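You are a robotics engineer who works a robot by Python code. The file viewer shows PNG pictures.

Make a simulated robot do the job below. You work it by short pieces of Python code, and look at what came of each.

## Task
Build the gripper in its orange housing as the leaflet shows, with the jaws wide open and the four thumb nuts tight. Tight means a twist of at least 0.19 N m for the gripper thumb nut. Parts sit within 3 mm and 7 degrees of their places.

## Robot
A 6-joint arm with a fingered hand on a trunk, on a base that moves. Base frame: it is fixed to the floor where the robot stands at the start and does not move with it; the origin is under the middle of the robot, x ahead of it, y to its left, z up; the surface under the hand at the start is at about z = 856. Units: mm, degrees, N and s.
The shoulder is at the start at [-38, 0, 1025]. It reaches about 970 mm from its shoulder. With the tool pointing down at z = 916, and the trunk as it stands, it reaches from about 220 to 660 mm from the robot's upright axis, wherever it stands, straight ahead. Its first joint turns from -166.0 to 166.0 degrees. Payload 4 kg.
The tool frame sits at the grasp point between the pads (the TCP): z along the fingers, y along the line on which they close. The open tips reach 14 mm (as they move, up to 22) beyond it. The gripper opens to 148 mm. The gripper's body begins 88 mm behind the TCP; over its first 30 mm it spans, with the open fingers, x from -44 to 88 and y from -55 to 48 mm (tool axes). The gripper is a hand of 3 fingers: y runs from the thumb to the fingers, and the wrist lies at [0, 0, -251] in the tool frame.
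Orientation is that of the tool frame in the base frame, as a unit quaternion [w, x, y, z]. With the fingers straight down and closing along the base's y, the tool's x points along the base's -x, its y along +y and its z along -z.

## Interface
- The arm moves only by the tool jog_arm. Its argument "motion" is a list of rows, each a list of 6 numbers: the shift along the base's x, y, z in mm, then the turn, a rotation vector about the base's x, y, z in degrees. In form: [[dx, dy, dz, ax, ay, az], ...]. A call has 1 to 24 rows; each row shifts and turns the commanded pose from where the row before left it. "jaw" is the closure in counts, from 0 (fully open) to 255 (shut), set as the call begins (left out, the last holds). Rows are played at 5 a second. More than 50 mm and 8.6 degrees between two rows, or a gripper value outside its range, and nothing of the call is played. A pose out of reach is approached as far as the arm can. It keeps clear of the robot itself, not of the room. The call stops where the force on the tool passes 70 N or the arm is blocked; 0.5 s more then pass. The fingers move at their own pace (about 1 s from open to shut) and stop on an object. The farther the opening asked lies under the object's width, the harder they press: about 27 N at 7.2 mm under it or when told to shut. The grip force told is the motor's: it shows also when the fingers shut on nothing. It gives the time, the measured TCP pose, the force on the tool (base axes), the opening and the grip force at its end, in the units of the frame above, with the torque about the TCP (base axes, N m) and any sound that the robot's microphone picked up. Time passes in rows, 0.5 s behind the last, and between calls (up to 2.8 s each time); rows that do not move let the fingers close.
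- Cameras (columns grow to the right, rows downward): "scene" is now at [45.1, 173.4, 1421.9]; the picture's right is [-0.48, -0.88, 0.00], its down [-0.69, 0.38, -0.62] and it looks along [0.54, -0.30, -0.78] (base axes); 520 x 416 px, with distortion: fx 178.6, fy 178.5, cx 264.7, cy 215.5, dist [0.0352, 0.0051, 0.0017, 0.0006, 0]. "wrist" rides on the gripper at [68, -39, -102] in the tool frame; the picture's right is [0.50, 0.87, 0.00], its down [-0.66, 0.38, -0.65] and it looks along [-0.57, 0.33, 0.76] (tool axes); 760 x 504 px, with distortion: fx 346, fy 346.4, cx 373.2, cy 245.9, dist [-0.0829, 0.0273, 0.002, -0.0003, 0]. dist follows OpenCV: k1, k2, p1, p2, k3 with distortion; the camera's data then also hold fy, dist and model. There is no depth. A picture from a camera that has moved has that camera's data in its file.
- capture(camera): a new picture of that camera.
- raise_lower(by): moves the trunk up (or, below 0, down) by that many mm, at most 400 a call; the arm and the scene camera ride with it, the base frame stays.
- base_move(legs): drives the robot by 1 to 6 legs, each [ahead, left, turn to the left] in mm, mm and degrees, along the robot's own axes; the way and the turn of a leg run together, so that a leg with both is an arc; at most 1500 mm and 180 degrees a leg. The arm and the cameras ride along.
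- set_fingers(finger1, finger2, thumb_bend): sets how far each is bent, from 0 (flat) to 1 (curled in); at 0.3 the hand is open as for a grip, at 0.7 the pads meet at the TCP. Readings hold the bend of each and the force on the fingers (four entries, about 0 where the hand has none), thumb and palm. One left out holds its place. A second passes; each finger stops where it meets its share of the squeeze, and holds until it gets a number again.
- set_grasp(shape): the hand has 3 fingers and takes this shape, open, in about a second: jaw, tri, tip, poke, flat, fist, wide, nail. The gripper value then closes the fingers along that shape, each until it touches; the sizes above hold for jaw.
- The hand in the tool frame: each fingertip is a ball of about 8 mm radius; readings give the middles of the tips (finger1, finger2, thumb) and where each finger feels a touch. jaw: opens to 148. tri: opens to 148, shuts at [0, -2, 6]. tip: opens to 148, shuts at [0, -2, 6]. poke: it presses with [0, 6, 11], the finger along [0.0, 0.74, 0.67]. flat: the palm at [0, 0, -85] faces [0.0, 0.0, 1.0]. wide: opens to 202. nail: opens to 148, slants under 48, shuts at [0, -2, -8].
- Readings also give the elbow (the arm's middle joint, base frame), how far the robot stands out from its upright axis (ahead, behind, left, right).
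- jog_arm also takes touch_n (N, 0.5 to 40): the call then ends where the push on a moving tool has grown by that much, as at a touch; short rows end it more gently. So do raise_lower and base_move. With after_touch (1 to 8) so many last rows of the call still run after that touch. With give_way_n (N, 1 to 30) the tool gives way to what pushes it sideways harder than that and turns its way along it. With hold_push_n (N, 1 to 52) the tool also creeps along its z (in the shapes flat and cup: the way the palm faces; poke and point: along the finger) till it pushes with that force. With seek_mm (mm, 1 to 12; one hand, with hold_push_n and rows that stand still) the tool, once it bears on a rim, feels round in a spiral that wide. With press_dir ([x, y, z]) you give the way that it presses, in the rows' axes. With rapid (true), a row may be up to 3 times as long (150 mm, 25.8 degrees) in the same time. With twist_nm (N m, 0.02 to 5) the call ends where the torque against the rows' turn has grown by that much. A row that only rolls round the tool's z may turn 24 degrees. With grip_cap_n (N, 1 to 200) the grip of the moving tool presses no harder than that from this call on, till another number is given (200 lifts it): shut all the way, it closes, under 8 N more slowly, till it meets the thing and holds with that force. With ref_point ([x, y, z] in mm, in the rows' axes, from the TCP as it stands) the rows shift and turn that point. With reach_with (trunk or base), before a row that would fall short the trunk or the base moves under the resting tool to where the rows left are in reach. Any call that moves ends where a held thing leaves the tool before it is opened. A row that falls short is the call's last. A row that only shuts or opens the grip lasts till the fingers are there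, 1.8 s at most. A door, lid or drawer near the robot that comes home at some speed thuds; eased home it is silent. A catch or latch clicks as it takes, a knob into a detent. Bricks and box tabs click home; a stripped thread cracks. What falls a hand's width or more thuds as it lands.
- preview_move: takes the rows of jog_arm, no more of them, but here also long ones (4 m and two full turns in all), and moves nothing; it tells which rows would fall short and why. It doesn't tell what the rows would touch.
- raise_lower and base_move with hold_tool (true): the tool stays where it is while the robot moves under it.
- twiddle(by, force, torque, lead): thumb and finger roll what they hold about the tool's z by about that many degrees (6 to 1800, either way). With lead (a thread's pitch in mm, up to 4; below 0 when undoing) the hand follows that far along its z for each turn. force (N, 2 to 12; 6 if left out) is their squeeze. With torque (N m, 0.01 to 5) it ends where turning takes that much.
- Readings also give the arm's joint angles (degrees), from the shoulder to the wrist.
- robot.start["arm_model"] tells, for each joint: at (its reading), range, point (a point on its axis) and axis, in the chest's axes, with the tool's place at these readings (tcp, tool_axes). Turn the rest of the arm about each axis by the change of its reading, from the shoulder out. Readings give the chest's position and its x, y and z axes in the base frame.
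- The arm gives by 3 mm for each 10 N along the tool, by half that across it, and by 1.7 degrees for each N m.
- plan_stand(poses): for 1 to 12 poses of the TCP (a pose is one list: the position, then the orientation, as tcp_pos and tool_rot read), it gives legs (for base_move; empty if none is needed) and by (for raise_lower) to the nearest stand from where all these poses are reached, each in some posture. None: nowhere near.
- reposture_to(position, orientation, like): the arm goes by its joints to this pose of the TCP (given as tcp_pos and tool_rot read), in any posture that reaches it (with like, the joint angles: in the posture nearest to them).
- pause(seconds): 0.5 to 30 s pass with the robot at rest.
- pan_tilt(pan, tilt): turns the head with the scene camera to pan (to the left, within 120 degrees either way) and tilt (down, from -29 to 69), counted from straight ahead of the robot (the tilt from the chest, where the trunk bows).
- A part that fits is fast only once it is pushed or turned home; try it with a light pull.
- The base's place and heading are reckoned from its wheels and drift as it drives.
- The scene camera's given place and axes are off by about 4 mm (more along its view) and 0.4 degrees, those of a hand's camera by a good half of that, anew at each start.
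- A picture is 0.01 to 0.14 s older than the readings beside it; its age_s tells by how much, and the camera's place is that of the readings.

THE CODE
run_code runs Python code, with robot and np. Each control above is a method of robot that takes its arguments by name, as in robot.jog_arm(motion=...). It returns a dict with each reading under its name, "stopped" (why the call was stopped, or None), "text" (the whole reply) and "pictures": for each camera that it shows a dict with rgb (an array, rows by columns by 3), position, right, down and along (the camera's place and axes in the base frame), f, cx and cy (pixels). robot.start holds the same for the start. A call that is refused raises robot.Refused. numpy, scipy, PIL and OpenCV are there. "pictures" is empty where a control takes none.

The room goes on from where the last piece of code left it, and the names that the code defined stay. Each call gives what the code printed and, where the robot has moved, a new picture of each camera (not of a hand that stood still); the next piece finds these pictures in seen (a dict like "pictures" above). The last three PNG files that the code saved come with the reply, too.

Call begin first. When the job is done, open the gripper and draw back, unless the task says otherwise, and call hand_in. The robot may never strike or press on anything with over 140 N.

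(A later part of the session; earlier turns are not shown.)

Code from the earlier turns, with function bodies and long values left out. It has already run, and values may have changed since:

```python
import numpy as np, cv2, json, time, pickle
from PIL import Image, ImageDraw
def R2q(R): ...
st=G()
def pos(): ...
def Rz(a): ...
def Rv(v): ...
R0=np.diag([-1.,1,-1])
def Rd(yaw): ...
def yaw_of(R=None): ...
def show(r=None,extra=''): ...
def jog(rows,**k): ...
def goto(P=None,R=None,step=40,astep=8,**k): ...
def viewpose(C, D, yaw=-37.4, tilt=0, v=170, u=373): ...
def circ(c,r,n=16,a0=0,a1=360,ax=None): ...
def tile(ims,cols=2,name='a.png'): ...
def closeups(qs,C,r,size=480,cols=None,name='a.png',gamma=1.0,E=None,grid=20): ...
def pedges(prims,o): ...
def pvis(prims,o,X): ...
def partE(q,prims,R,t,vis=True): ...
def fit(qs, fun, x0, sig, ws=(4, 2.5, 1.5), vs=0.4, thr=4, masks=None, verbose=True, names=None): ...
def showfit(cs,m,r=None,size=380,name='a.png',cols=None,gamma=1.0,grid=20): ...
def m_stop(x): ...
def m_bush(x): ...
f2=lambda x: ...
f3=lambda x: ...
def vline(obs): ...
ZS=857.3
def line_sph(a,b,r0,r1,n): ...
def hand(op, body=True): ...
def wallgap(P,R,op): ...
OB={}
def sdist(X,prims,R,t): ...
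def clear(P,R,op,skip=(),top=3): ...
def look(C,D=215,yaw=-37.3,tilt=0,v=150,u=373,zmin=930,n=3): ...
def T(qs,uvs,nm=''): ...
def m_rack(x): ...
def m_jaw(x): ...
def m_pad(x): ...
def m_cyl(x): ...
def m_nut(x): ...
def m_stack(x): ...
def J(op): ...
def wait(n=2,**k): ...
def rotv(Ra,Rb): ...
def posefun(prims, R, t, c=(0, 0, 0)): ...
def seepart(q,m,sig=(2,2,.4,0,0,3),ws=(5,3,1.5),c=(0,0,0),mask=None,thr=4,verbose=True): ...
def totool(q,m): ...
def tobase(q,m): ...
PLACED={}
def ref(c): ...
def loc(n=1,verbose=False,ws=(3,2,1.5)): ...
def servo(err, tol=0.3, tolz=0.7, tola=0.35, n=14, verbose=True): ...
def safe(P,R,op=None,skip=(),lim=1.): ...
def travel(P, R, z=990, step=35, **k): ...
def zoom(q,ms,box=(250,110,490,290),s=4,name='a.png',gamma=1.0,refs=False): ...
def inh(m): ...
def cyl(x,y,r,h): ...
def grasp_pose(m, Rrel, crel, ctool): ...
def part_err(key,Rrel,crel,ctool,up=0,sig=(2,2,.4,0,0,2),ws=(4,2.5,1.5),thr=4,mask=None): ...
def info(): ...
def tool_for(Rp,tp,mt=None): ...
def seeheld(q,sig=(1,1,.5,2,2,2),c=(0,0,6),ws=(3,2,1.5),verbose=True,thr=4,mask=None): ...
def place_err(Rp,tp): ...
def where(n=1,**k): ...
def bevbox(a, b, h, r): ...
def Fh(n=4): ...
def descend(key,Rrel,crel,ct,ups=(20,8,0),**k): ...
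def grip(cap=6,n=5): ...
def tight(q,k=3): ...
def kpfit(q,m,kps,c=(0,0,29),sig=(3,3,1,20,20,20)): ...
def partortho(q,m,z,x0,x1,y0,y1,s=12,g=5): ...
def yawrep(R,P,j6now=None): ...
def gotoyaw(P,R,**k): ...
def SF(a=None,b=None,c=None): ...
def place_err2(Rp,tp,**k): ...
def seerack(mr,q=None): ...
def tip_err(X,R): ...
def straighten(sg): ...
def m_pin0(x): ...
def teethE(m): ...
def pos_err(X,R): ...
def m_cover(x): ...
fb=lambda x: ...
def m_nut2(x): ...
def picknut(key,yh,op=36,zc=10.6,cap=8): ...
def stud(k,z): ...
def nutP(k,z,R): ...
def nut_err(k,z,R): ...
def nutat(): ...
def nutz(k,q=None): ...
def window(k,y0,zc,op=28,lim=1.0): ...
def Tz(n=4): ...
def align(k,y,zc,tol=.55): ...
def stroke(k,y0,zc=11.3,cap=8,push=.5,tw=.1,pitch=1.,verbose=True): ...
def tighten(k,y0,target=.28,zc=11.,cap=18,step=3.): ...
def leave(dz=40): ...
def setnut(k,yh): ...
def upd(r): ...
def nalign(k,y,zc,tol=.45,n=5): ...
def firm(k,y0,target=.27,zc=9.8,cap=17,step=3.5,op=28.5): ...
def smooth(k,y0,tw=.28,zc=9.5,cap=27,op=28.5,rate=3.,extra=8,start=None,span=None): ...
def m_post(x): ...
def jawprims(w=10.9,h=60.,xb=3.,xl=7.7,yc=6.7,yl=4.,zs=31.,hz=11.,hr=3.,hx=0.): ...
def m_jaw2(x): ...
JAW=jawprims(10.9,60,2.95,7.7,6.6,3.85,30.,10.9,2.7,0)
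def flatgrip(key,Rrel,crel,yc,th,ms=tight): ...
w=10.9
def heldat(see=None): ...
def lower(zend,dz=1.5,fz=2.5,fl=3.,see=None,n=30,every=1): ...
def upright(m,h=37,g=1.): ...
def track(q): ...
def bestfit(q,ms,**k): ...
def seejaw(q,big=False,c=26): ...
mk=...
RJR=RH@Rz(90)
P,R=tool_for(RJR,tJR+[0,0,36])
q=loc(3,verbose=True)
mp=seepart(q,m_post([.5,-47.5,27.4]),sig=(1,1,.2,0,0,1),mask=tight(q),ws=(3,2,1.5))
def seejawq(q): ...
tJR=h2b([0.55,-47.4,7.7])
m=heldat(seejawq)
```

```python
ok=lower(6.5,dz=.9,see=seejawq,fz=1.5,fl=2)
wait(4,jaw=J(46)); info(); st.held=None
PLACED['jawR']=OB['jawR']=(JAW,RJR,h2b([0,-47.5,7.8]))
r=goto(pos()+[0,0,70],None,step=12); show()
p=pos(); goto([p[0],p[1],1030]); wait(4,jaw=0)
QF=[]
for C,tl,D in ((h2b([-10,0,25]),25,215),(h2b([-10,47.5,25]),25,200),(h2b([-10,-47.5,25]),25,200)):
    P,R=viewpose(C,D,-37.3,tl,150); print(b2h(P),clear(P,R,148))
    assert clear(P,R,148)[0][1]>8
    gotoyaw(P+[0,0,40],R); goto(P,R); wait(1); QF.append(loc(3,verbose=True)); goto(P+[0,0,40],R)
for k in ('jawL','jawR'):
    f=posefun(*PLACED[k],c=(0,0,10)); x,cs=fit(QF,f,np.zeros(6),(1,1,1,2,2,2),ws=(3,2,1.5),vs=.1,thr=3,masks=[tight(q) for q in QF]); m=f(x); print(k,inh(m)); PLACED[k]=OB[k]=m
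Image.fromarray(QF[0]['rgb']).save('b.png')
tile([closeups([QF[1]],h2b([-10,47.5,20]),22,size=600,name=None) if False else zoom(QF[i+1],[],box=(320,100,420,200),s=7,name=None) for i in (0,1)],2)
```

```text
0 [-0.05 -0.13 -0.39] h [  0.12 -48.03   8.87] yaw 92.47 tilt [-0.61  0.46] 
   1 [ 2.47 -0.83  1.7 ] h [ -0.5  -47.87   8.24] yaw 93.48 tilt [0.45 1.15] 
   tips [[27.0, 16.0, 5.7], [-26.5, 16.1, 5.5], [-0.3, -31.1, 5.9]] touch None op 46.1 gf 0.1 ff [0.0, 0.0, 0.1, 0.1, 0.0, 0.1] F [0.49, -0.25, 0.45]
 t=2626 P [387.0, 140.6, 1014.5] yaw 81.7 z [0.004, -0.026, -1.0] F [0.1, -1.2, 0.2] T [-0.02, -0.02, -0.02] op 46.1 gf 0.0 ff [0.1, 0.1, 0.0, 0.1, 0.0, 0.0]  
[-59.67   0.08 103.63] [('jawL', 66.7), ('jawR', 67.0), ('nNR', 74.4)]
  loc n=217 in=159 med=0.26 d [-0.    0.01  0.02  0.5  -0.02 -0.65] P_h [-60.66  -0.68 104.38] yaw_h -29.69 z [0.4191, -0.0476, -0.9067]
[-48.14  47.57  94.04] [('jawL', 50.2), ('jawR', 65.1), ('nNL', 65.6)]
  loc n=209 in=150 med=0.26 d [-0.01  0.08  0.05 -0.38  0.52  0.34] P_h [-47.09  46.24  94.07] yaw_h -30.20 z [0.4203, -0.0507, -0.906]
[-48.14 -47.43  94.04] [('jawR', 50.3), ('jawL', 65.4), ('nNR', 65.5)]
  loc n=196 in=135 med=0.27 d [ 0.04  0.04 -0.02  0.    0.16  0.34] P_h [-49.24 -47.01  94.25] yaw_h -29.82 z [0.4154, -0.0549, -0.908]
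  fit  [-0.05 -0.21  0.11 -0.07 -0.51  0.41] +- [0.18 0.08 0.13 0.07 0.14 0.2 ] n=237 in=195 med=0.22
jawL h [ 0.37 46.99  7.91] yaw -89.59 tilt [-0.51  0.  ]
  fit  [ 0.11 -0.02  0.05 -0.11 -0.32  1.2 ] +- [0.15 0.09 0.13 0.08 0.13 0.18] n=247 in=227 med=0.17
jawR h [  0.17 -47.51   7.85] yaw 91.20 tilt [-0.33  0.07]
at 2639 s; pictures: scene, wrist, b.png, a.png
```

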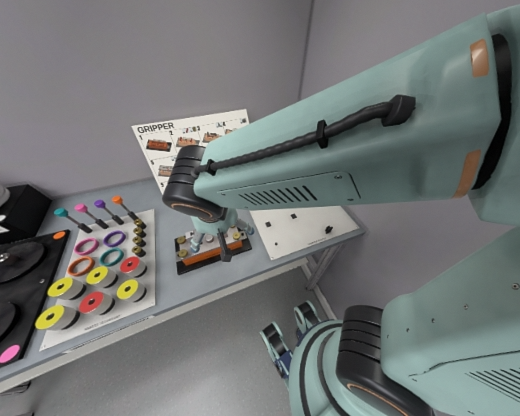

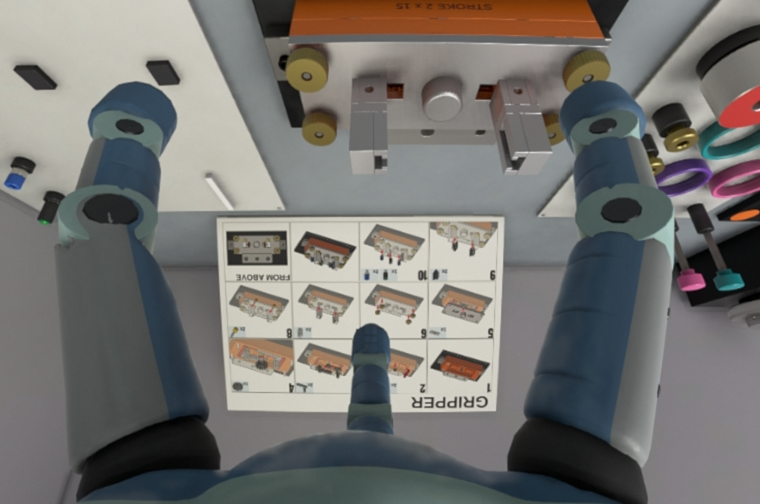

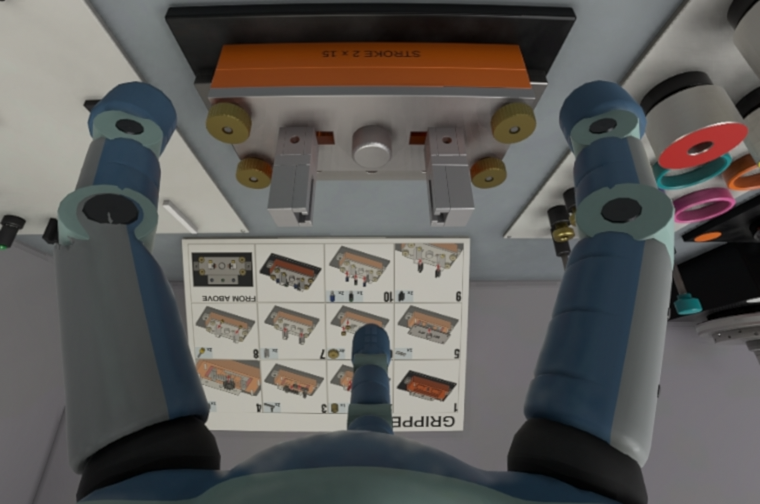

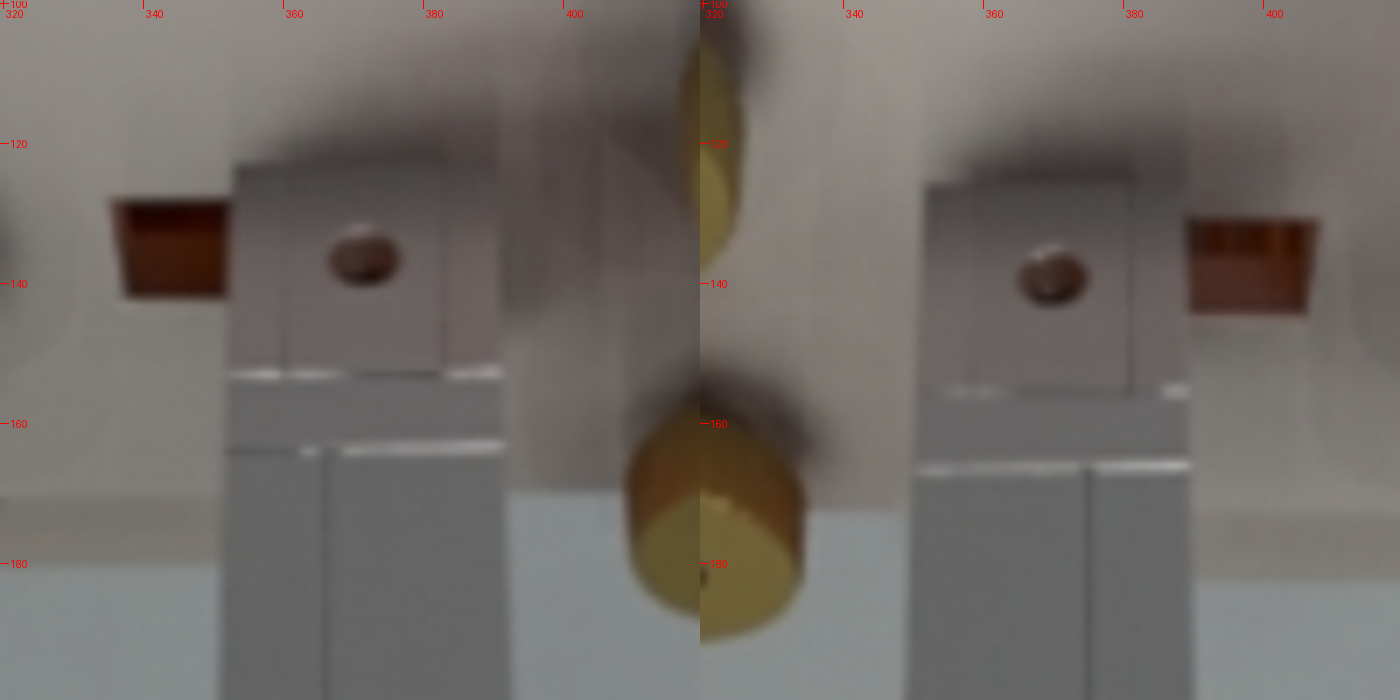

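```python
p=pos(); goto([p[0],p[1]-60,1040],Rd(-60))
CPN=np.array([403.4,-264.2,ZS+22]); QP=[]
for yw,tl,D in ((-127,30,150),(-100,20,160)):
    P,R=viewpose(CPN,D,yw,tl,130); c=clear(P,R,148); print(P,c)
    if c[0][1]>8:
        gotoyaw(np.array([P[0],P[1]+20,1000]),R); goto(P,R,step=20); wait(1); QP.append(snap(3)); show()
def m_pin(x):
    # holder r,h ; head r,z0,z1 ; shank r
    return [('c',0,0,0,x[4],x[3],(16,16,5)),('c',0,0,x[6],x[7],x[5],(16,16,5)),('c',0,0,x[4],x[6],x[8],(0,0,2))],np.eye(3),np.array(x[:3])
xp1,cs=fit(QP,m_pin,[403.4,-264.2,ZS,7.7,16,5.8,22,34.5,2.5],[2,2,.3,.3,1,.3,2,1,.5],ws=(4,2.5,1.5),vs=.4,masks=[tight(q) for q in QP])
showfit(cs,m_pin(xp1),size=600,cols=2,name='b.png'); closeups(cs,CPN-[0,0,4],24,size=600,cols=2,gamma=.7)
```

```text
[ 403.23 -265.96  922.66] [('fit1', 14.9), ('wall', 29.1), ('sheet', 31.7)]
 t=2645 P [404.3, -266.1, 922.5] yaw -126.6 z [-0.058, -0.502, -0.863] F [-0.3, -0.8, -0.5] T [0.04, 0.01, 0.04] op 148.0 gf 0.0 ff [0.0, 0.0, 0.0, 0.0, 0.0, 0.1]  
[ 404.32 -266.57  929.1 ] [('wall', 30.7), ('sheet', 44.1), ('fit1', 52.2)]
 t=2647 P [403.5, -268.3, 927.5] yaw -100.1 z [0.114, -0.323, -0.939] F [-0.2, 0.1, 0.6] T [-0.02, 0.02, 0.01] op 148.0 gf 0.1 ff [0.1, 0.0, 0.1, 0.1, 0.0, 0.0]  
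  fit  [ 402.98 -264.59  857.37    7.82   16.26    5.64   23.34   34.69    2.84] +- [0.28 0.43 0.29 0.04 0.13 0.04 0.14 0.15 0.1 ] n=121 in=110 med=0.12
at 2647 s; pictures: scene, wrist, b.png, a.png
```

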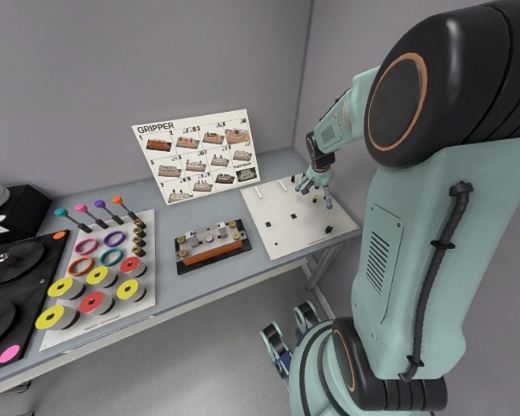

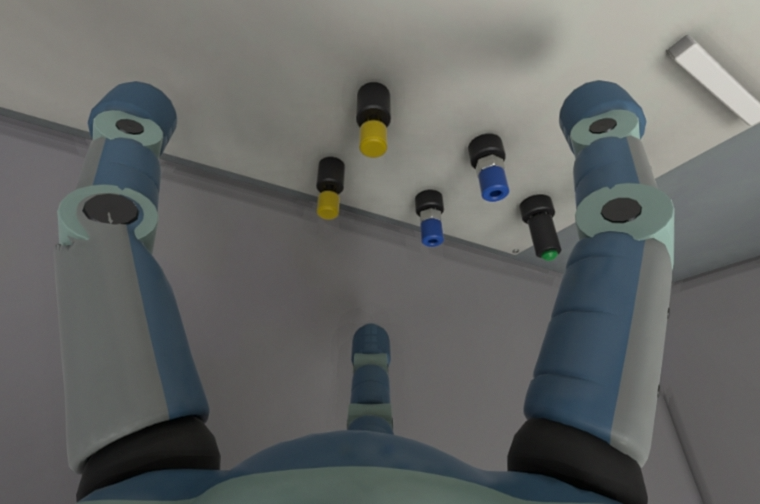

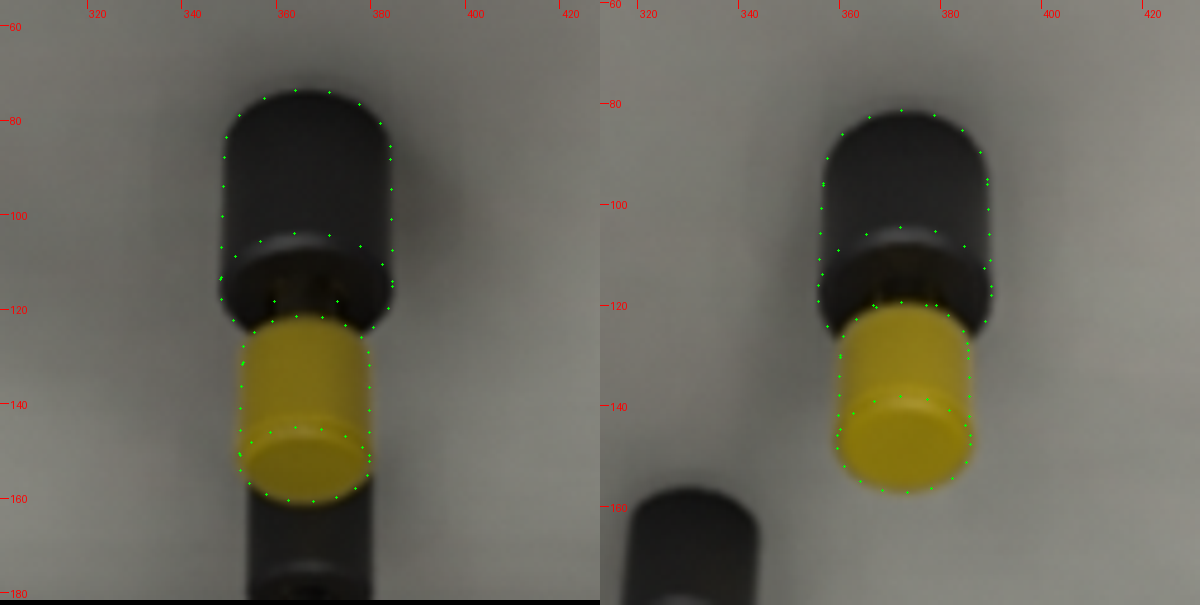

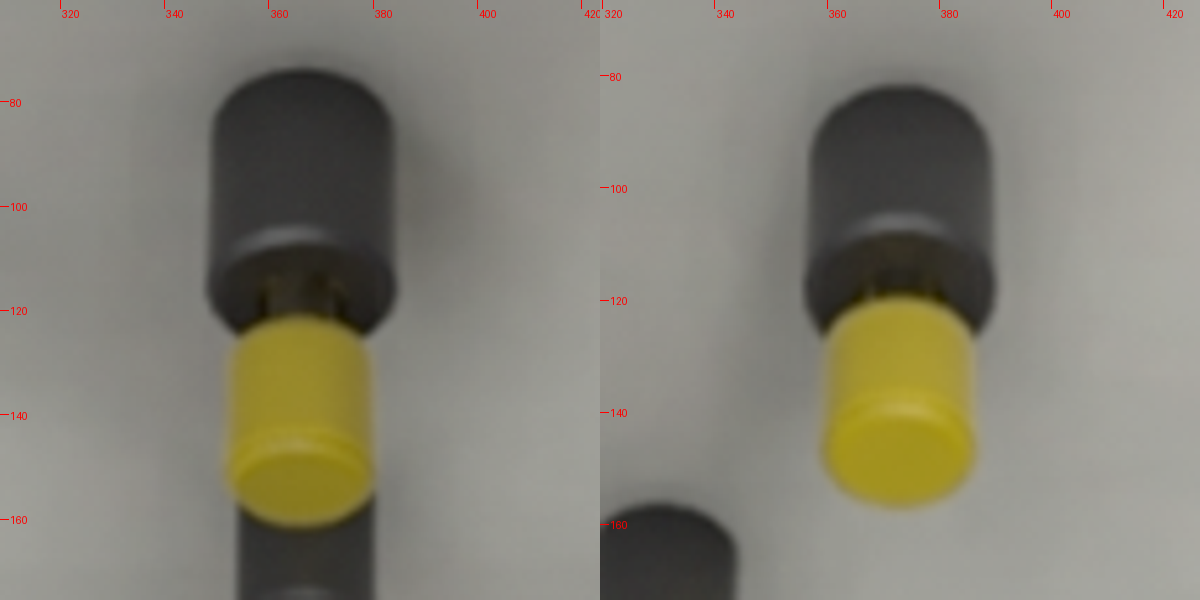

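```python
PIN=[('c',0,0,23.2,34.7,5.65,(16,16,5)),('c',0,0,0.5,23.2,2.5,(10,0,8))]
HOLD=[('c',0,0,0,16.2,7.8,(16,16,5))]
PHI=40.; YP=7.0; ZP=29.6
def Rx(a): return Rv([a,0,0])
def Ry(a): return Rv([0,a,0])
Rpick=Rz(TH-180)@Rx(PHI)@R0
print(Rpick)
CTP=np.array([0,YP,6.])
for k in ('pin1','pin2'):
    P=OB[k][2]+[0,0,ZP]-Rpick@CTP
    OB['tmp']=(PIN+HOLD,np.eye(3),OB[k][2])
    print(k,P,clear(P,Rpick,(22,22,24),skip=(k,),top=5))
OB.pop('tmp')
RPIN=RH@Ry(-90)     # pin +z (head) toward -x_h
Rplace=RH@Rz(90)@Rx(90-PHI)@R0; print(RH.T@Rplace)
Rplace=RH@Ry(-(90-PHI))@Rd(90); print(RH.T@Rplace, Rplace.T@RPIN[:,2], Rpick.T@[0,0,1])
for s in (1,-1):
    for xp in (-45,-35,-32,-29,-26):
        P=h2b([xp,s*47.3,18.8])-Rplace@CTP
        print(s,xp,clear(P,Rplace,(8,8,140),top=3),clear(P,Rplace,(20,20,140),top=1))
    print(robot.plan_stand(poses=[list(map(float,P))+R2q(Rplace),list(map(float,P+RH@[-60,0,10]))+R2q(Rplace)])['text'])
```

```text
[[ 0.99 -0.1  -0.08]
 [-0.13 -0.76 -0.64]
 [ 0.    0.64 -0.77]]
pin1 [ 404.59 -255.07  887.  ] [('sheet', 2.7), ('tmp', 2.9), ('fit1', 23.8), ('pin2', 39.8), ('fit2', 52.1)]
pin2 [ 397.53 -309.53  887.  ] [('pin1', -16.9), ('sheet', 2.7), ('tmp', 2.9), ('fit2', 23.9), ('fit1', 43.1)]
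[[-0.   -0.64 -0.77]
 [-1.    0.    0.  ]
 [ 0.    0.77 -0.64]]
[[-0.   -0.64  0.77]
 [-1.    0.    0.  ]
 [-0.   -0.77 -0.64]] [ 0.    0.64 -0.77] [ 0.    0.64 -0.77]
1 -45 [('cover', 6.7), ('jawL', 7.9), ('nNL', 11.7)] [('cover', 6.3)]
1 -35 [('cover', 3.9), ('nNL', 3.9), ('jawL', 10.2)] [('cover', 1.6)]
1 -32 [('nNL', 1.7), ('cover', 3.8), ('studs', 10.7)] [('nNL', 0.0)]
1 -29 [('nNL', -0.3), ('cover', 3.6), ('studs', 8.7)] [('nNL', -2.4)]
1 -26 [('nNL', -2.0), ('cover', 3.5), ('jawL', 6.6)] [('nNL', -4.6)]
legs: []
by: 0.0
-1 -45 [('cover', 6.6), ('jawR', 8.0), ('nNR', 11.7)] [('cover', 6.2)]
-1 -35 [('cover', 3.9), ('nNR', 3.9), ('jawR', 10.3)] [('cover', 1.6)]
-1 -32 [('nNR', 1.7), ('cover', 3.8), ('studs', 10.7)] [('nNR', 0.0)]
-1 -29 [('nNR', -0.3), ('cover', 3.6), ('studs', 8.7)] [('nNR', -2.4)]
-1 -26 [('nNR', -2.0), ('cover', 3.5), ('jawR', 6.3)] [('nNR', -4.6)]
legs: []
by: -100.0
at 2647 s; pictures: scene, wrist
```

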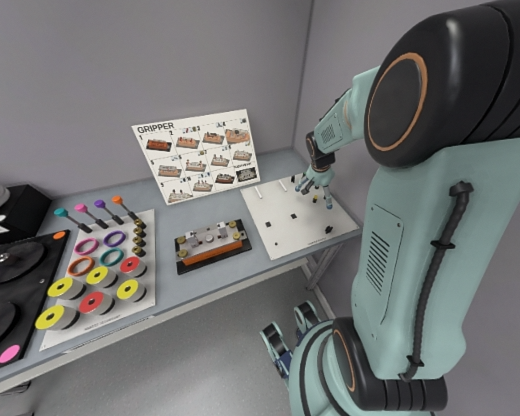

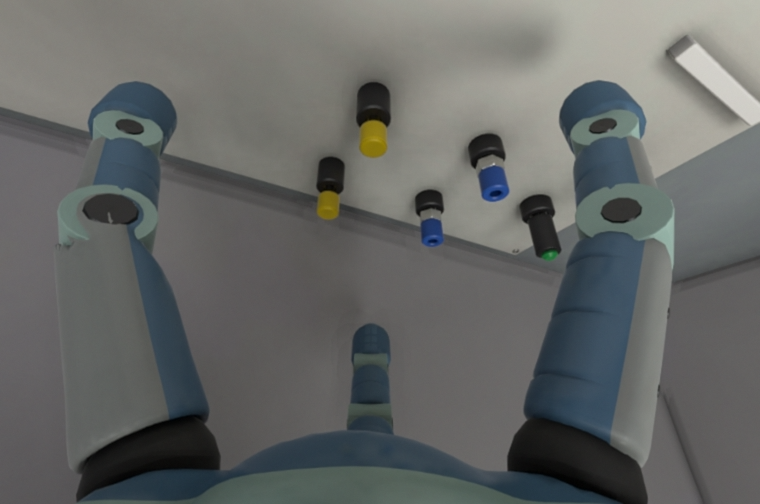

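```python
PHI=39.; Rpick=Rz(TH-180)@Rx(PHI)@R0; Rplace=RH@Ry(-(90-PHI))@Rd(90)
OB['pin1']=(PIN+HOLD,np.eye(3),np.array([403.2,-264.4,ZS])); OB['pin2']=(PIN+HOLD,np.eye(3),np.array([396.3,-318.8,ZS]))
p=pos(); goto([p[0],-215,985],Rd(-110),step=20)
wait(4,jaw=J(22),grip_cap_n=8); info()
P=OB['pin1'][2]+[0,0,ZP]-Rpick@CTP
gotoyaw(np.array([P[0],-215,975]),Rd(TH-180)); goto(P+[0,0,60],Rpick,step=15,astep=6); show(); print(st.r['joint angles'])
SF(.64,.64,.64); wait(2); info()
goto(P+[0,0,35],Rpick,step=10); wait(1)
q=snap(2); m=seepart(q,OB['pin1'],sig=(3,3,.5,0,0,0),ws=(8,4,2,1.5),mask=tight(q)); print(m[2]-OB['pin1'][2]); zoom(q,[m],box=(260,80,480,300),s=4)
```

```text
tips [[16.0, 10.2, 6.2], [-15.4, 10.2, 5.5], [0.0, -19.1, 6.1]] touch None op 20.5 gf 0.0 ff [0.0, 0.0, 0.0, 0.1, 0.1, 0.0] F [-0.06, -0.12, -0.01]
 t=2656 P [403.2, -255.1, 947.9] yaw 172.2 z [-0.084, -0.63, -0.772] F [0.8, -1.0, 0.1] T [-0.03, -0.01, -0.01] op 20.5 gf 0.1 ff [0.0, 0.0, 0.0, 0.0, 0.1, 0.0]  
[12.5, 14.5, 0.0, 107.8, -47.6, 54.5, 116.7]
   tips [[16.0, 10.2, 6.2], [-15.4, 10.2, 5.5], [0.0, -19.1, 6.1]] touch None op 18.5 gf 0.0 ff [0.0, 0.0, 0.1, 0.1, 0.0, 0.1] F [0.02, 0.11, -0.17]
  fit  [ 0.13  0.5  -0.31  0.    0.    0.  ] +- [0.21 0.24 0.28 0.   0.   0.  ] n=56 in=46 med=0.18
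[ 0.13  0.5  -0.31]
at 2659 s; pictures: scene, wrist, a.png
```

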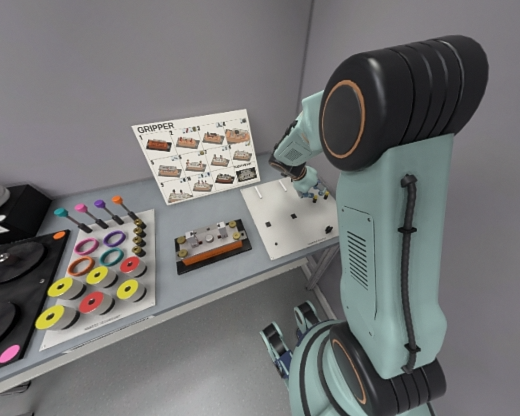

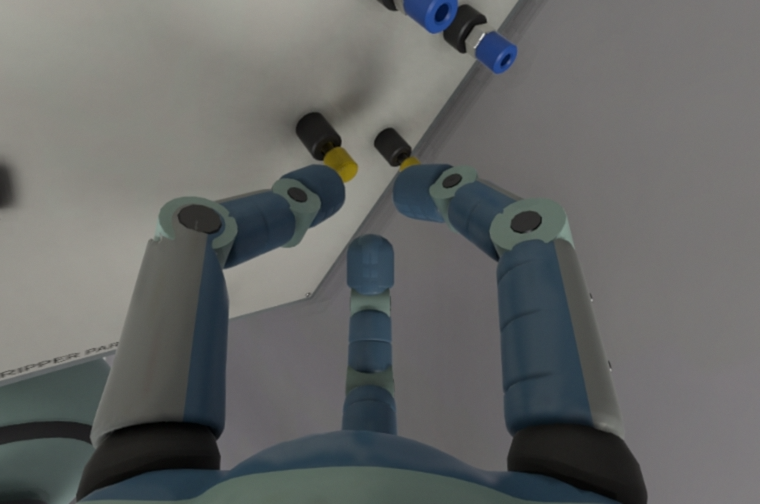

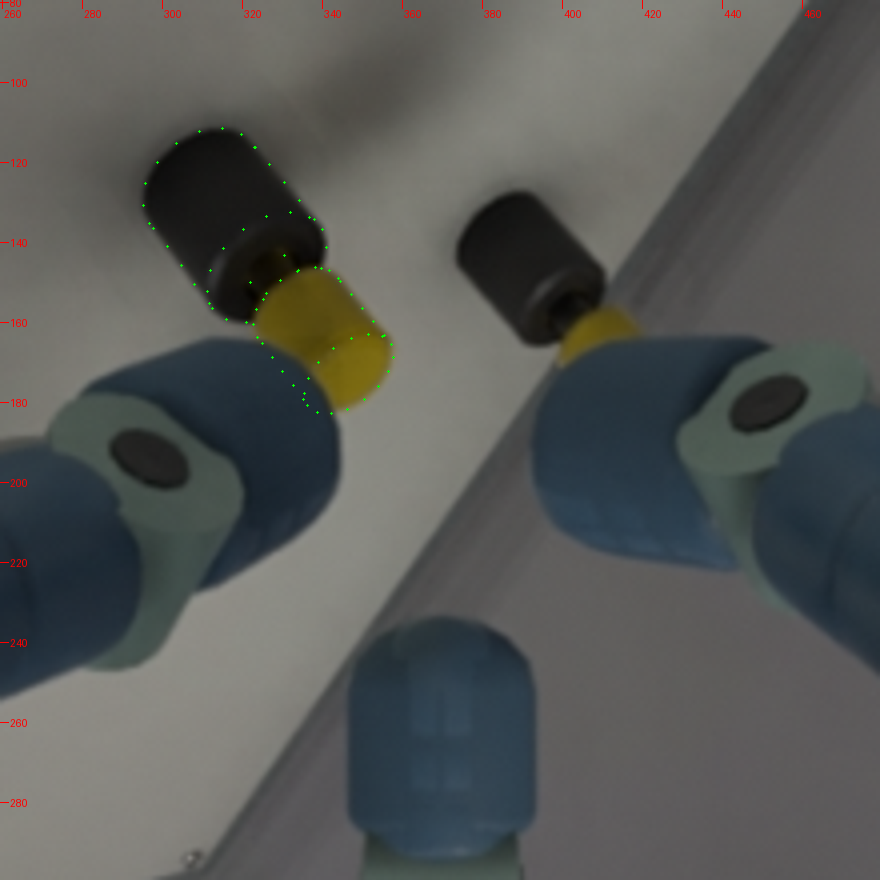

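```python
OB['pin1']=m; CTP=np.array([0.2,7.3,6.])
SF(.63,.63,.64)
descend('pin1',Rpick,(0,0,ZP),CTP,ups=(22,12,5,0),sig=(2,2,.4,0,0,0),mask=tight)
info(); mt=totool(st.q,st.m); print('pinch point in tool',mt[2]+mt[1][:,2]*ZP)
zoom(st.q,[st.m],box=(290,130,450,270),s=6,name='b.png')
m0=st.m
SF(.665,.665); wait(2); info()
SF(.70,.70); wait(3); info()
q=snap(2); m=seepart(q,(PIN,m0[1],m0[2]),sig=(1,1,.3,2,2,0),c=(0,0,10),mask=tight(q)); st.held=totool(q,m); print(st.held[2]+st.held[1][:,2]*ZP,st.held[1][:,2]); zoom(q,[m],box=(290,130,450,270),s=6)
```

```text
servo [0.22, 0.35, 0.28, 0.44, 0.46] left [-0.45 -0.09 -0.36 -0.03  0.43 -0.12]
   tips [[18.1, 11.1, 6.2], [-18.2, 11.3, 6.3], [-0.4, -19.6, 7.1]] touch None op 20.5 gf 0.0 ff [0.1, 0.0, 0.1, 0.0, 0.0, 0.0] F [0.3, -0.2, -0.1]
pinch point in tool [-0.25  7.2   6.36]
   tips [[13.5, 8.6, 6.4], [-13.8, 7.8, 5.6], [-0.4, -19.6, 7.1]] touch None op 15.6 gf 0.3 ff [0.2, 0.2, 0.0, 0.0, 0.0, 0.0] F [-0.16, -0.11, 0.26]
   tips [[13.0, 7.2, 8.2], [-12.0, 7.2, 8.4], [0.4, -18.9, 5.4]] touch [[7.0, 7.5, 7.5], [-6.5, 6.2, 8.0], None] op 14.6 gf 1.6 ff [2.0, 2.1, 0.1, 0.1, 0.0, 0.0] F [-0.22, -0.25, 1.5]
  fit  [-0.56  0.31  0.19 -0.35  2.81  0.  ] +- [0.35 0.38 0.22 0.47 0.43 0.  ] n=36 in=25 med=0.38
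[0.15 6.76 6.29] [ 0.05  0.62 -0.78]
at 2668 s; pictures: scene, wrist, b.png, a.png
```

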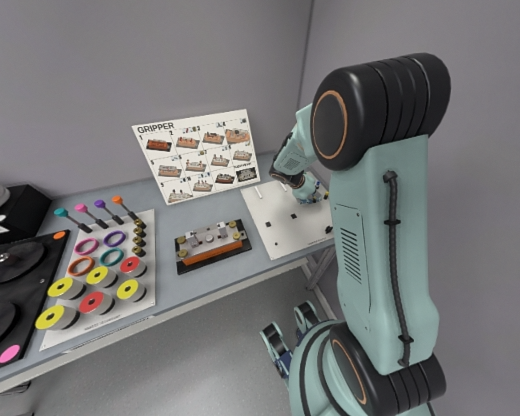

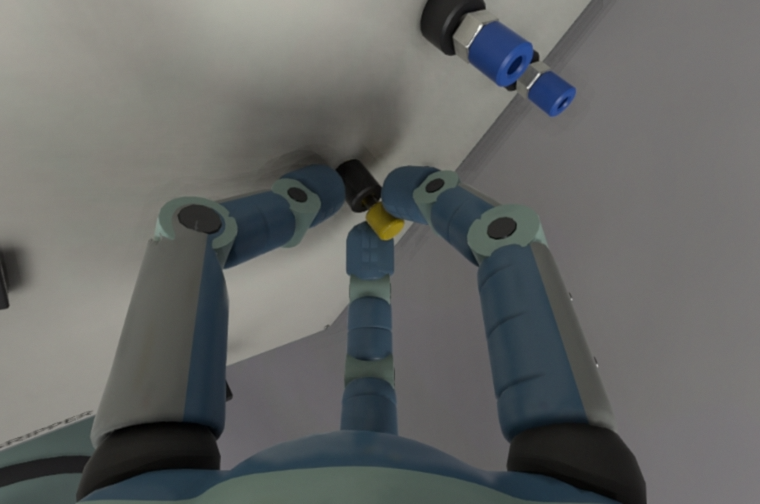

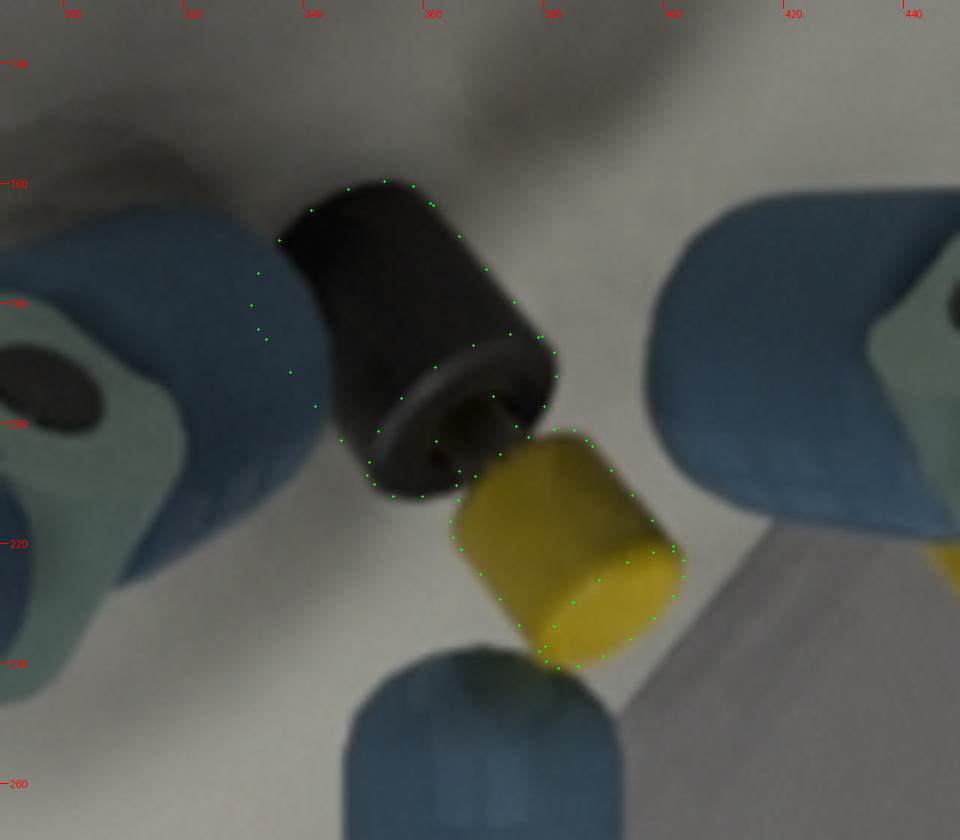

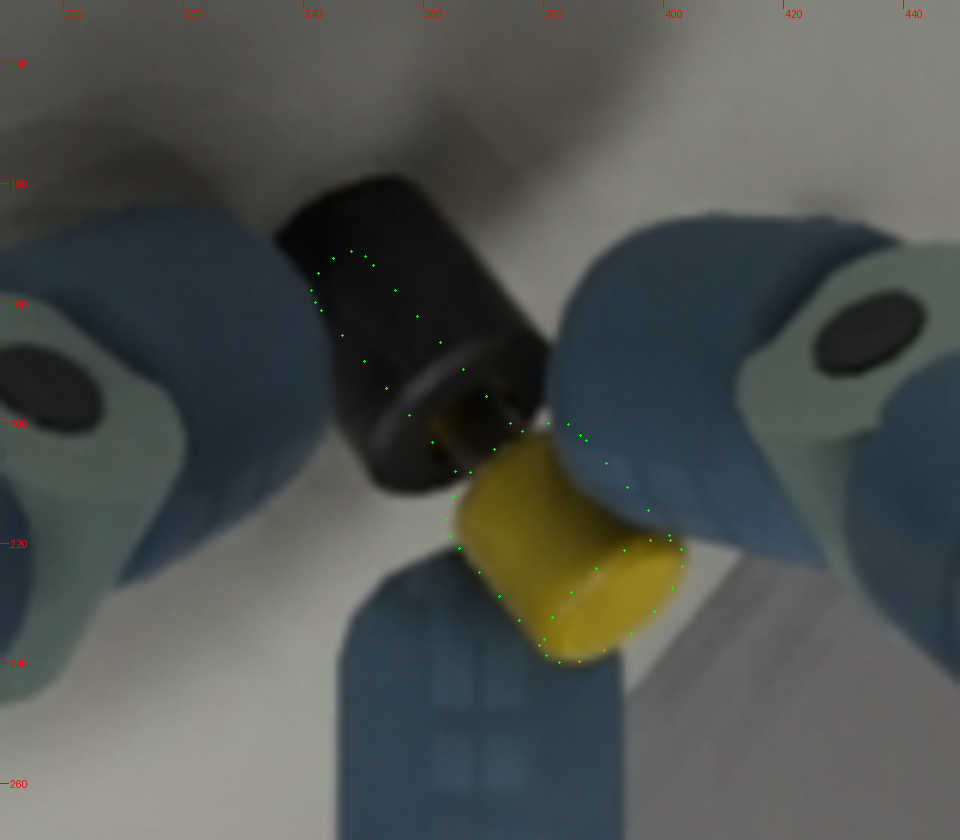

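```python
SF(.645,.645); wait(1); CTP=np.array([0.3,7.2,8.0])
servo(part_err('pin1',Rpick,(0,0,ZP),CTP,sig=(2,2,.4,0,0,0),mask=tight),tol=.3,tolz=.5,tola=.6)
mt=totool(st.q,st.m); print('pinch point in tool',mt[2]+mt[1][:,2]*ZP); m0=st.m
SF(.665,.665); SF(.705,.705); wait(2); info()
def seepin(q,big=False,v=True):
    return seeheld(q,sig=(1.5,1.5,1.,6,6,0) if big else (.7,.7,.5,2,2,0),c=(0,0,ZP),ws=(6,3,1.5) if big else (3,2,1.5),mask=tight(q),thr=3,verbose=v)
q=snap(1); st.held=totool(q,(PIN,m0[1],m0[2]))
for i in range(3):
    r=jog([[0,0,2.5]]*3); print(r['stopped']); info()
q=snap(3); m=seepin(q,True); m=seepin(q); print(st.held[2]+st.held[1][:,2]*ZP,st.held[1][:,2]); zoom(q,[m],box=(290,130,450,270),s=6)
```

```text
servo [1.19, 0.68, 0.62, 0.27, 0.24, 0.22] left [ 0.03 -0.22  0.06 -0.02  0.18  0.22]
pinch point in tool [0.39 7.41 8.08]
   tips [[12.9, 6.0, 7.7], [-11.6, 6.7, 7.4], [0.1, -18.6, 5.4]] touch [[5.6, 7.8, 7.9], [-5.2, 8.2, 7.8], None] op 14.4 gf 1.8 ff [1.6, 1.5, 0.1, 0.0, 0.1, 0.1] F [-0.14, 0.37, 1.1]
None
   tips [[12.9, 6.0, 7.7], [-12.6, 6.3, 6.8], [0.1, -18.6, 5.4]] touch [[6.7, 8.0, 8.1], [-5.8, 7.9, 8.2], None] op 14.2 gf 1.0 ff [1.3, 1.4, 0.0, 0.0, 0.0, 0.0] F [-0.5, 0.6, 0.8]
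None
   tips [[12.9, 6.0, 7.7], [-12.6, 6.3, 6.8], [0.1, -18.6, 5.4]] touch [[5.7, 8.3, 7.3], [-5.6, 7.6, 8.3], None] op 14.2 gf 1.5 ff [1.4, 1.3, 0.1, 0.0, 0.0, 0.0] F [0.1, 0.4, -1.2]
None
   tips [[12.9, 6.0, 7.7], [-12.6, 6.3, 6.8], [0.1, -18.6, 5.4]] touch [[6.5, 7.9, 8.6], [-6.1, 8.1, 7.8], None] op 14.2 gf 1.5 ff [1.4, 1.4, 0.1, 0.1, 0.0, 0.1] F [0.0, 0.2, 0.5]
  fit  [-0.19  0.54  0.    3.   -3.86  0.  ] +- [0.4  0.44 0.3  0.46 0.43 0.  ] n=39 in=36 med=0.23
  fit  [ 0.01  0.05  0.01 -0.08 -0.01  0.  ] +- [0.3  0.33 0.22 0.4  0.38 0.  ] n=40 in=36 med=0.23
[0.14 6.95 8.07] [-0.06  0.67 -0.74]
at 2678 s; pictures: scene, wrist, a.png
```

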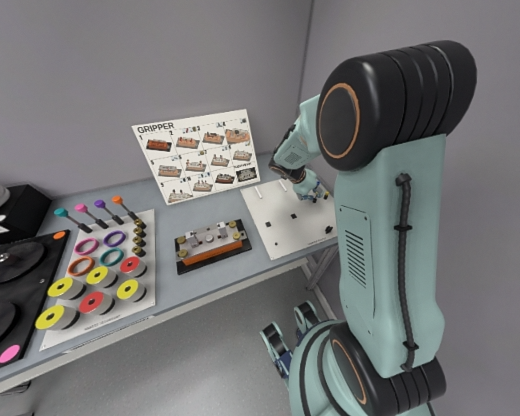

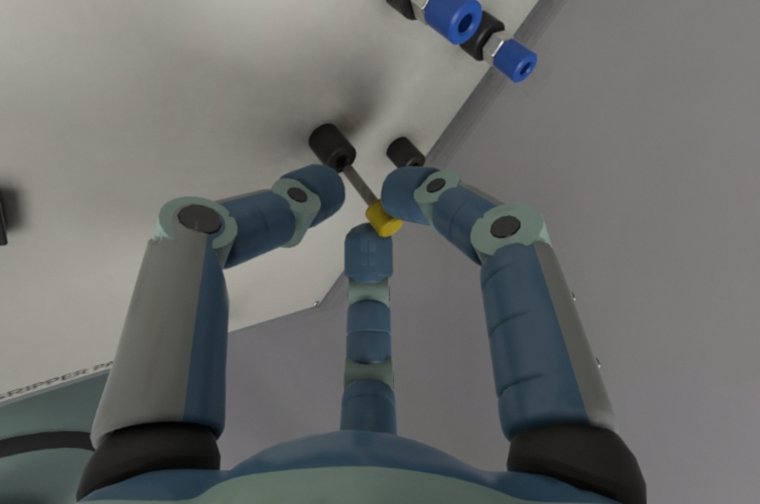

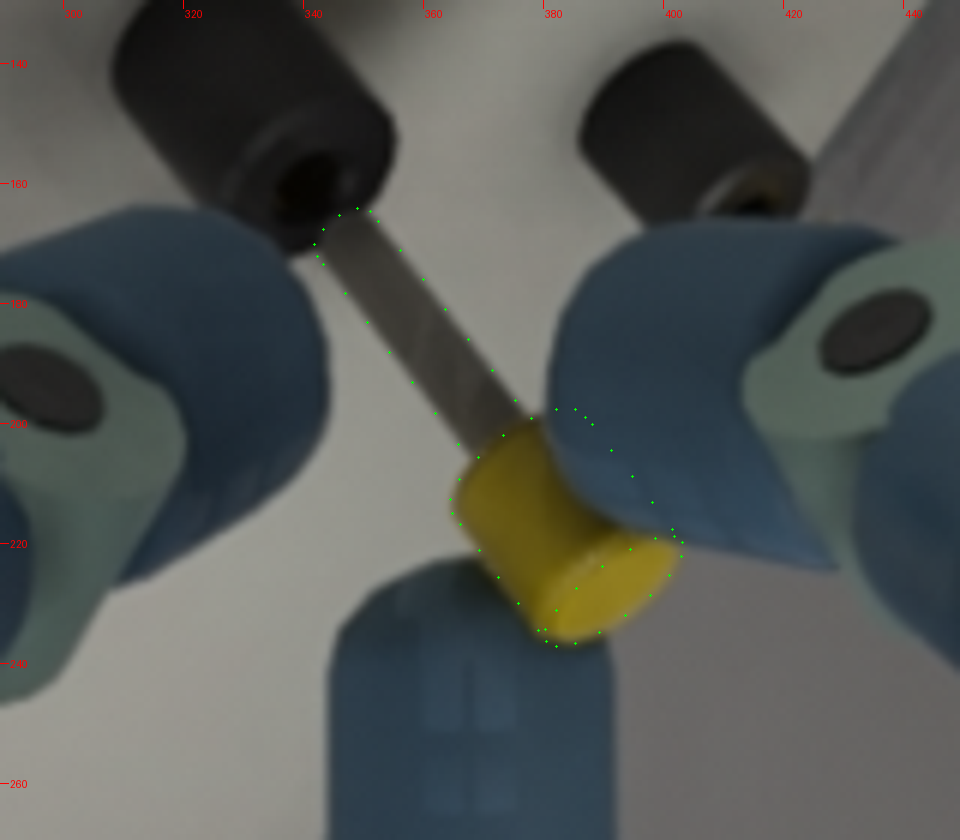

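```python
wait(1,grip_cap_n=16); info(); SF(.71,.71); wait(2); info()
q=snap(3); m=seepin(q,True); print(st.held[2]+st.held[1][:,2]*ZP,st.held[1][:,2]); zoom(q,[m],box=(290,130,450,270),s=5,name='b.png')
wait(20); info()
q=snap(3); m=seepin(q,True); print(st.held[2]+st.held[1][:,2]*ZP,st.held[1][:,2]); zoom(q,[m],box=(290,130,450,270),s=5)
```

```text
tips [[12.9, 6.0, 7.7], [-12.6, 6.3, 6.8], [0.1, -18.6, 5.4]] touch [[6.5, 7.7, 8.0], [-6.5, 8.6, 7.7], None] op 14.2 gf 1.7 ff [1.3, 1.5, 0.0, 0.0, 0.0, 0.1] F [-0.56, -0.08, -0.23]
   tips [[11.5, 5.0, 6.5], [-11.1, 4.3, 8.0], [0.1, -18.6, 5.4]] touch [[6.0, 4.2, 8.8], [-6.1, 5.0, 7.8], None] op 11.7 gf 4.8 ff [4.4, 4.5, 0.0, 0.1, 0.0, 0.0] F [-0.25, 0.0, -0.09]
  fit  [-0.02  1.57 -1.17  0.82 -0.16  0.  ] +- [0.42 0.45 0.3  0.49 0.46 0.  ] n=38 in=29 med=0.27
[-0.08  5.01  8.  ] [-0.06  0.68 -0.73]
   tips [[11.5, 5.0, 6.5], [-11.1, 4.3, 8.0], [0.1, -18.6, 5.4]] touch [[5.8, 4.9, 7.9], [-6.2, 4.3, 8.0], None] op 11.7 gf 4.4 ff [4.4, 4.4, 0.0, 0.0, 0.0, 0.1] F [-0.02, 0.13, -0.07]
  fit  [ 0.09  0.11  0.05 -0.18  0.13  0.  ] +- [0.41 0.44 0.29 0.48 0.44 0.  ] n=38 in=32 med=0.30
[-0.01  4.94  7.89] [-0.06  0.68 -0.73]
at 2683 s; pictures: scene, wrist, b.png, a.png
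```

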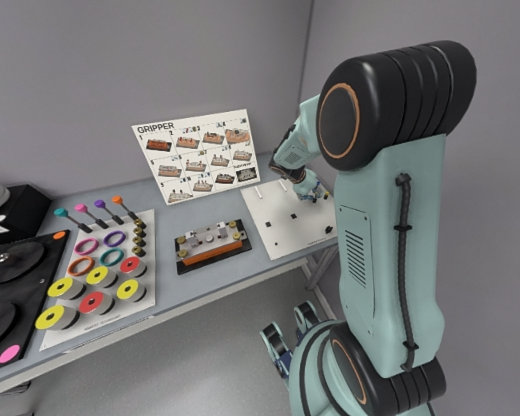

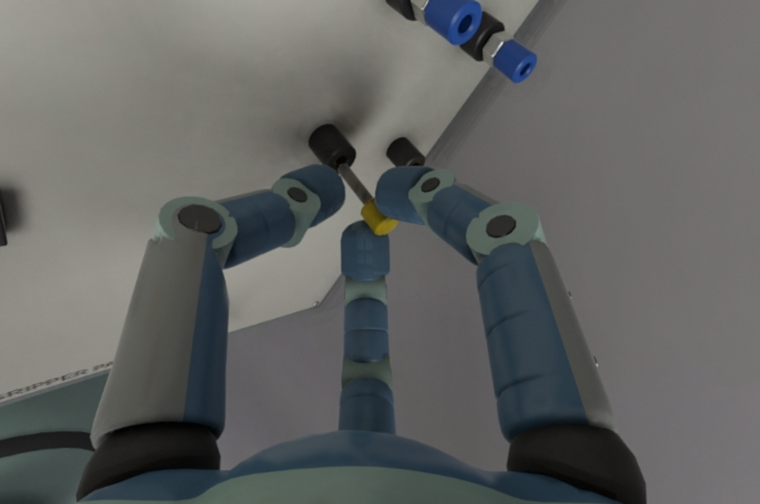

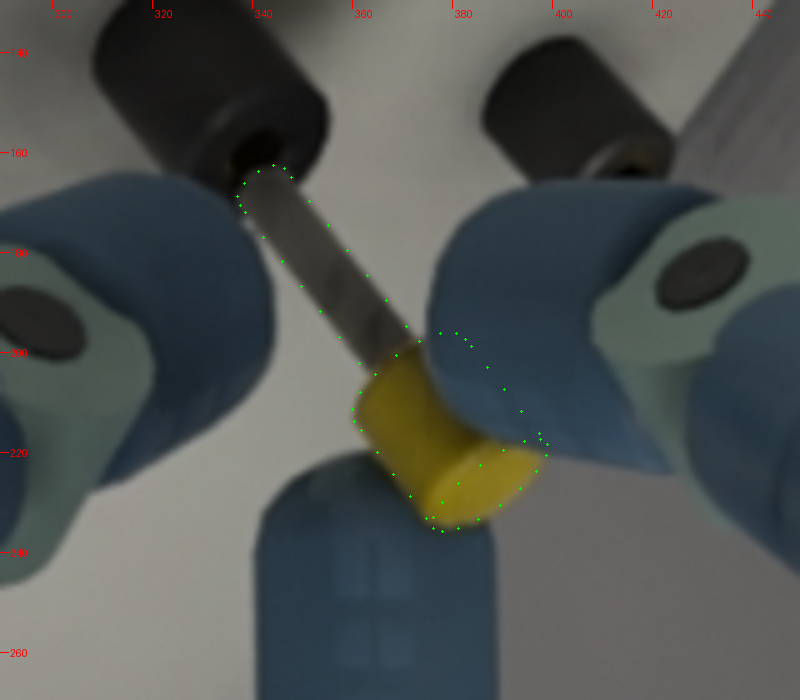

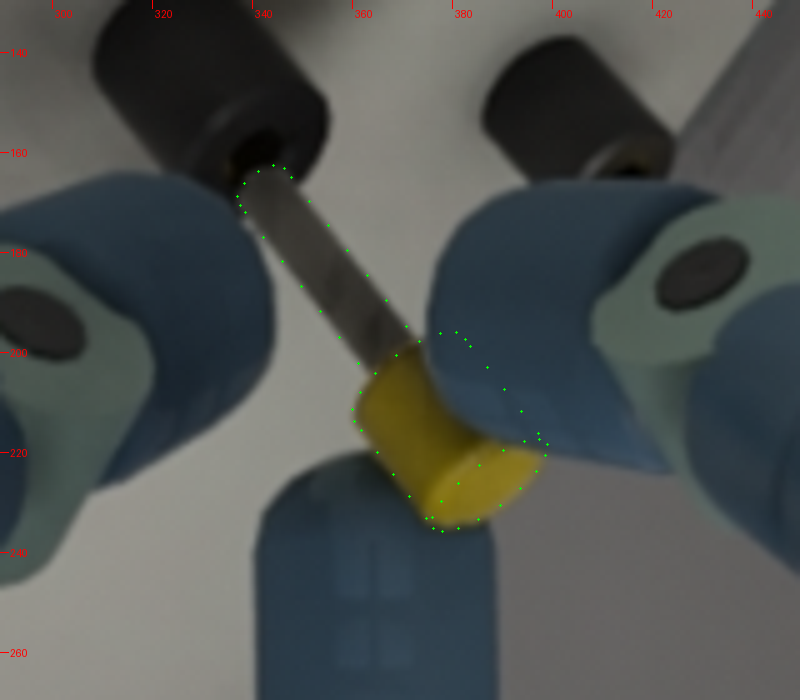

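```python
def pinprims(L,ch=.6): return [('c',0,0,23.2,34.7,5.65,(16,16,5)),('c',0,0,23.2-L+ch,23.2,2.5,(0,0,8)),('e',circ([0,0,23.2-L],2.5-ch,10))]
def pinfun(q):
    def f(x):
        a=np.array([np.sin(np.radians(x[3])),np.sin(np.radians(x[4])),-np.cos(np.radians(x[4]))]); a/=np.linalg.norm(a)
        e1=np.array([-1.,0,0]); e1-=a*(e1@a); e1/=np.linalg.norm(e1); R=np.c_[e1,np.cross(a,e1),a]
        return tobase(q,(pinprims(x[5]),R,np.array(x[:3])-a*ZP))
    return f
OB['hold1']=(HOLD,np.eye(3),OB.pop('pin1')[2])
r=jog([[0,3,8]]*6); SF(c=.3); wait(3); info()
r=goto(np.array([395,-180,1000.]),None,step=15); info()
q=snap(4); f=pinfun(q)
for sx,L in ((.01,0),(6,0),(6,23),(6,24)):
    x,cs=fit([q],f,[0.1,5,8,0,42,L or 23],[.3,1,1,sx,5,0 if L else 2],ws=(4,2,1.5),vs=0,masks=[tight(q)],thr=3)
    print('   tip',totool(q,f(x))[2]+totool(q,f(x))[1][:,2]*(23.2-x[5]))
zoom(q,[],box=(320,150,420,250),s=9)
print(st.r['joint angles'])
```

```text
tips [[11.5, 5.0, 6.5], [-11.1, 4.3, 8.0], [0.0, -64.0, 8.7]] touch [[5.4, 4.8, 7.5], [-6.1, 5.0, 8.3], None] op 54.7 gf 5.0 ff [4.4, 4.5, 0.1, 0.0, 0.1, 0.0] F [0.26, -0.34, 0.1]
   tips [[11.5, 5.0, 6.5], [-11.1, 4.3, 8.0], [0.0, -64.0, 8.7]] touch [[5.9, 4.7, 7.6], [-5.6, 3.9, 8.1], None] op 54.7 gf 4.6 ff [4.5, 4.5, 0.0, 0.0, 0.1, 0.0] F [-0.7, 0.8, 0.5]
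  fit  [ 0.05  4.76  8.03  0.   38.33 24.53] +- [0.25 0.17 0.38 0.01 0.35 0.22] n=41 in=29 med=0.20
   tip [  0.05 -14.43  32.29]
  fit  [ 0.06  4.76  8.05  0.88 37.17 25.09] +- [0.25 0.17 0.38 0.44 0.62 0.38] n=41 in=32 med=0.08
   tip [ -0.42 -14.26  33.15]
  fit  [ 0.03  5.09  7.83 -3.16 43.4  23.  ] +- [0.22 0.14 0.34 0.33 0.43 0.  ] n=35 in=32 med=0.17
   tip [  1.65 -15.08  29.16]
  fit  [ 0.1   4.83  7.9  -0.85 39.78 24.  ] +- [0.24 0.16 0.36 0.36 0.45 0.  ] n=37 in=29 med=0.14
   tip [  0.55 -14.62  31.26]
[3.1, 7.1, 0.0, 108.4, -43.2, 64.7, 117.5]
at 2688 s; pictures: scene, wrist, a.png
```

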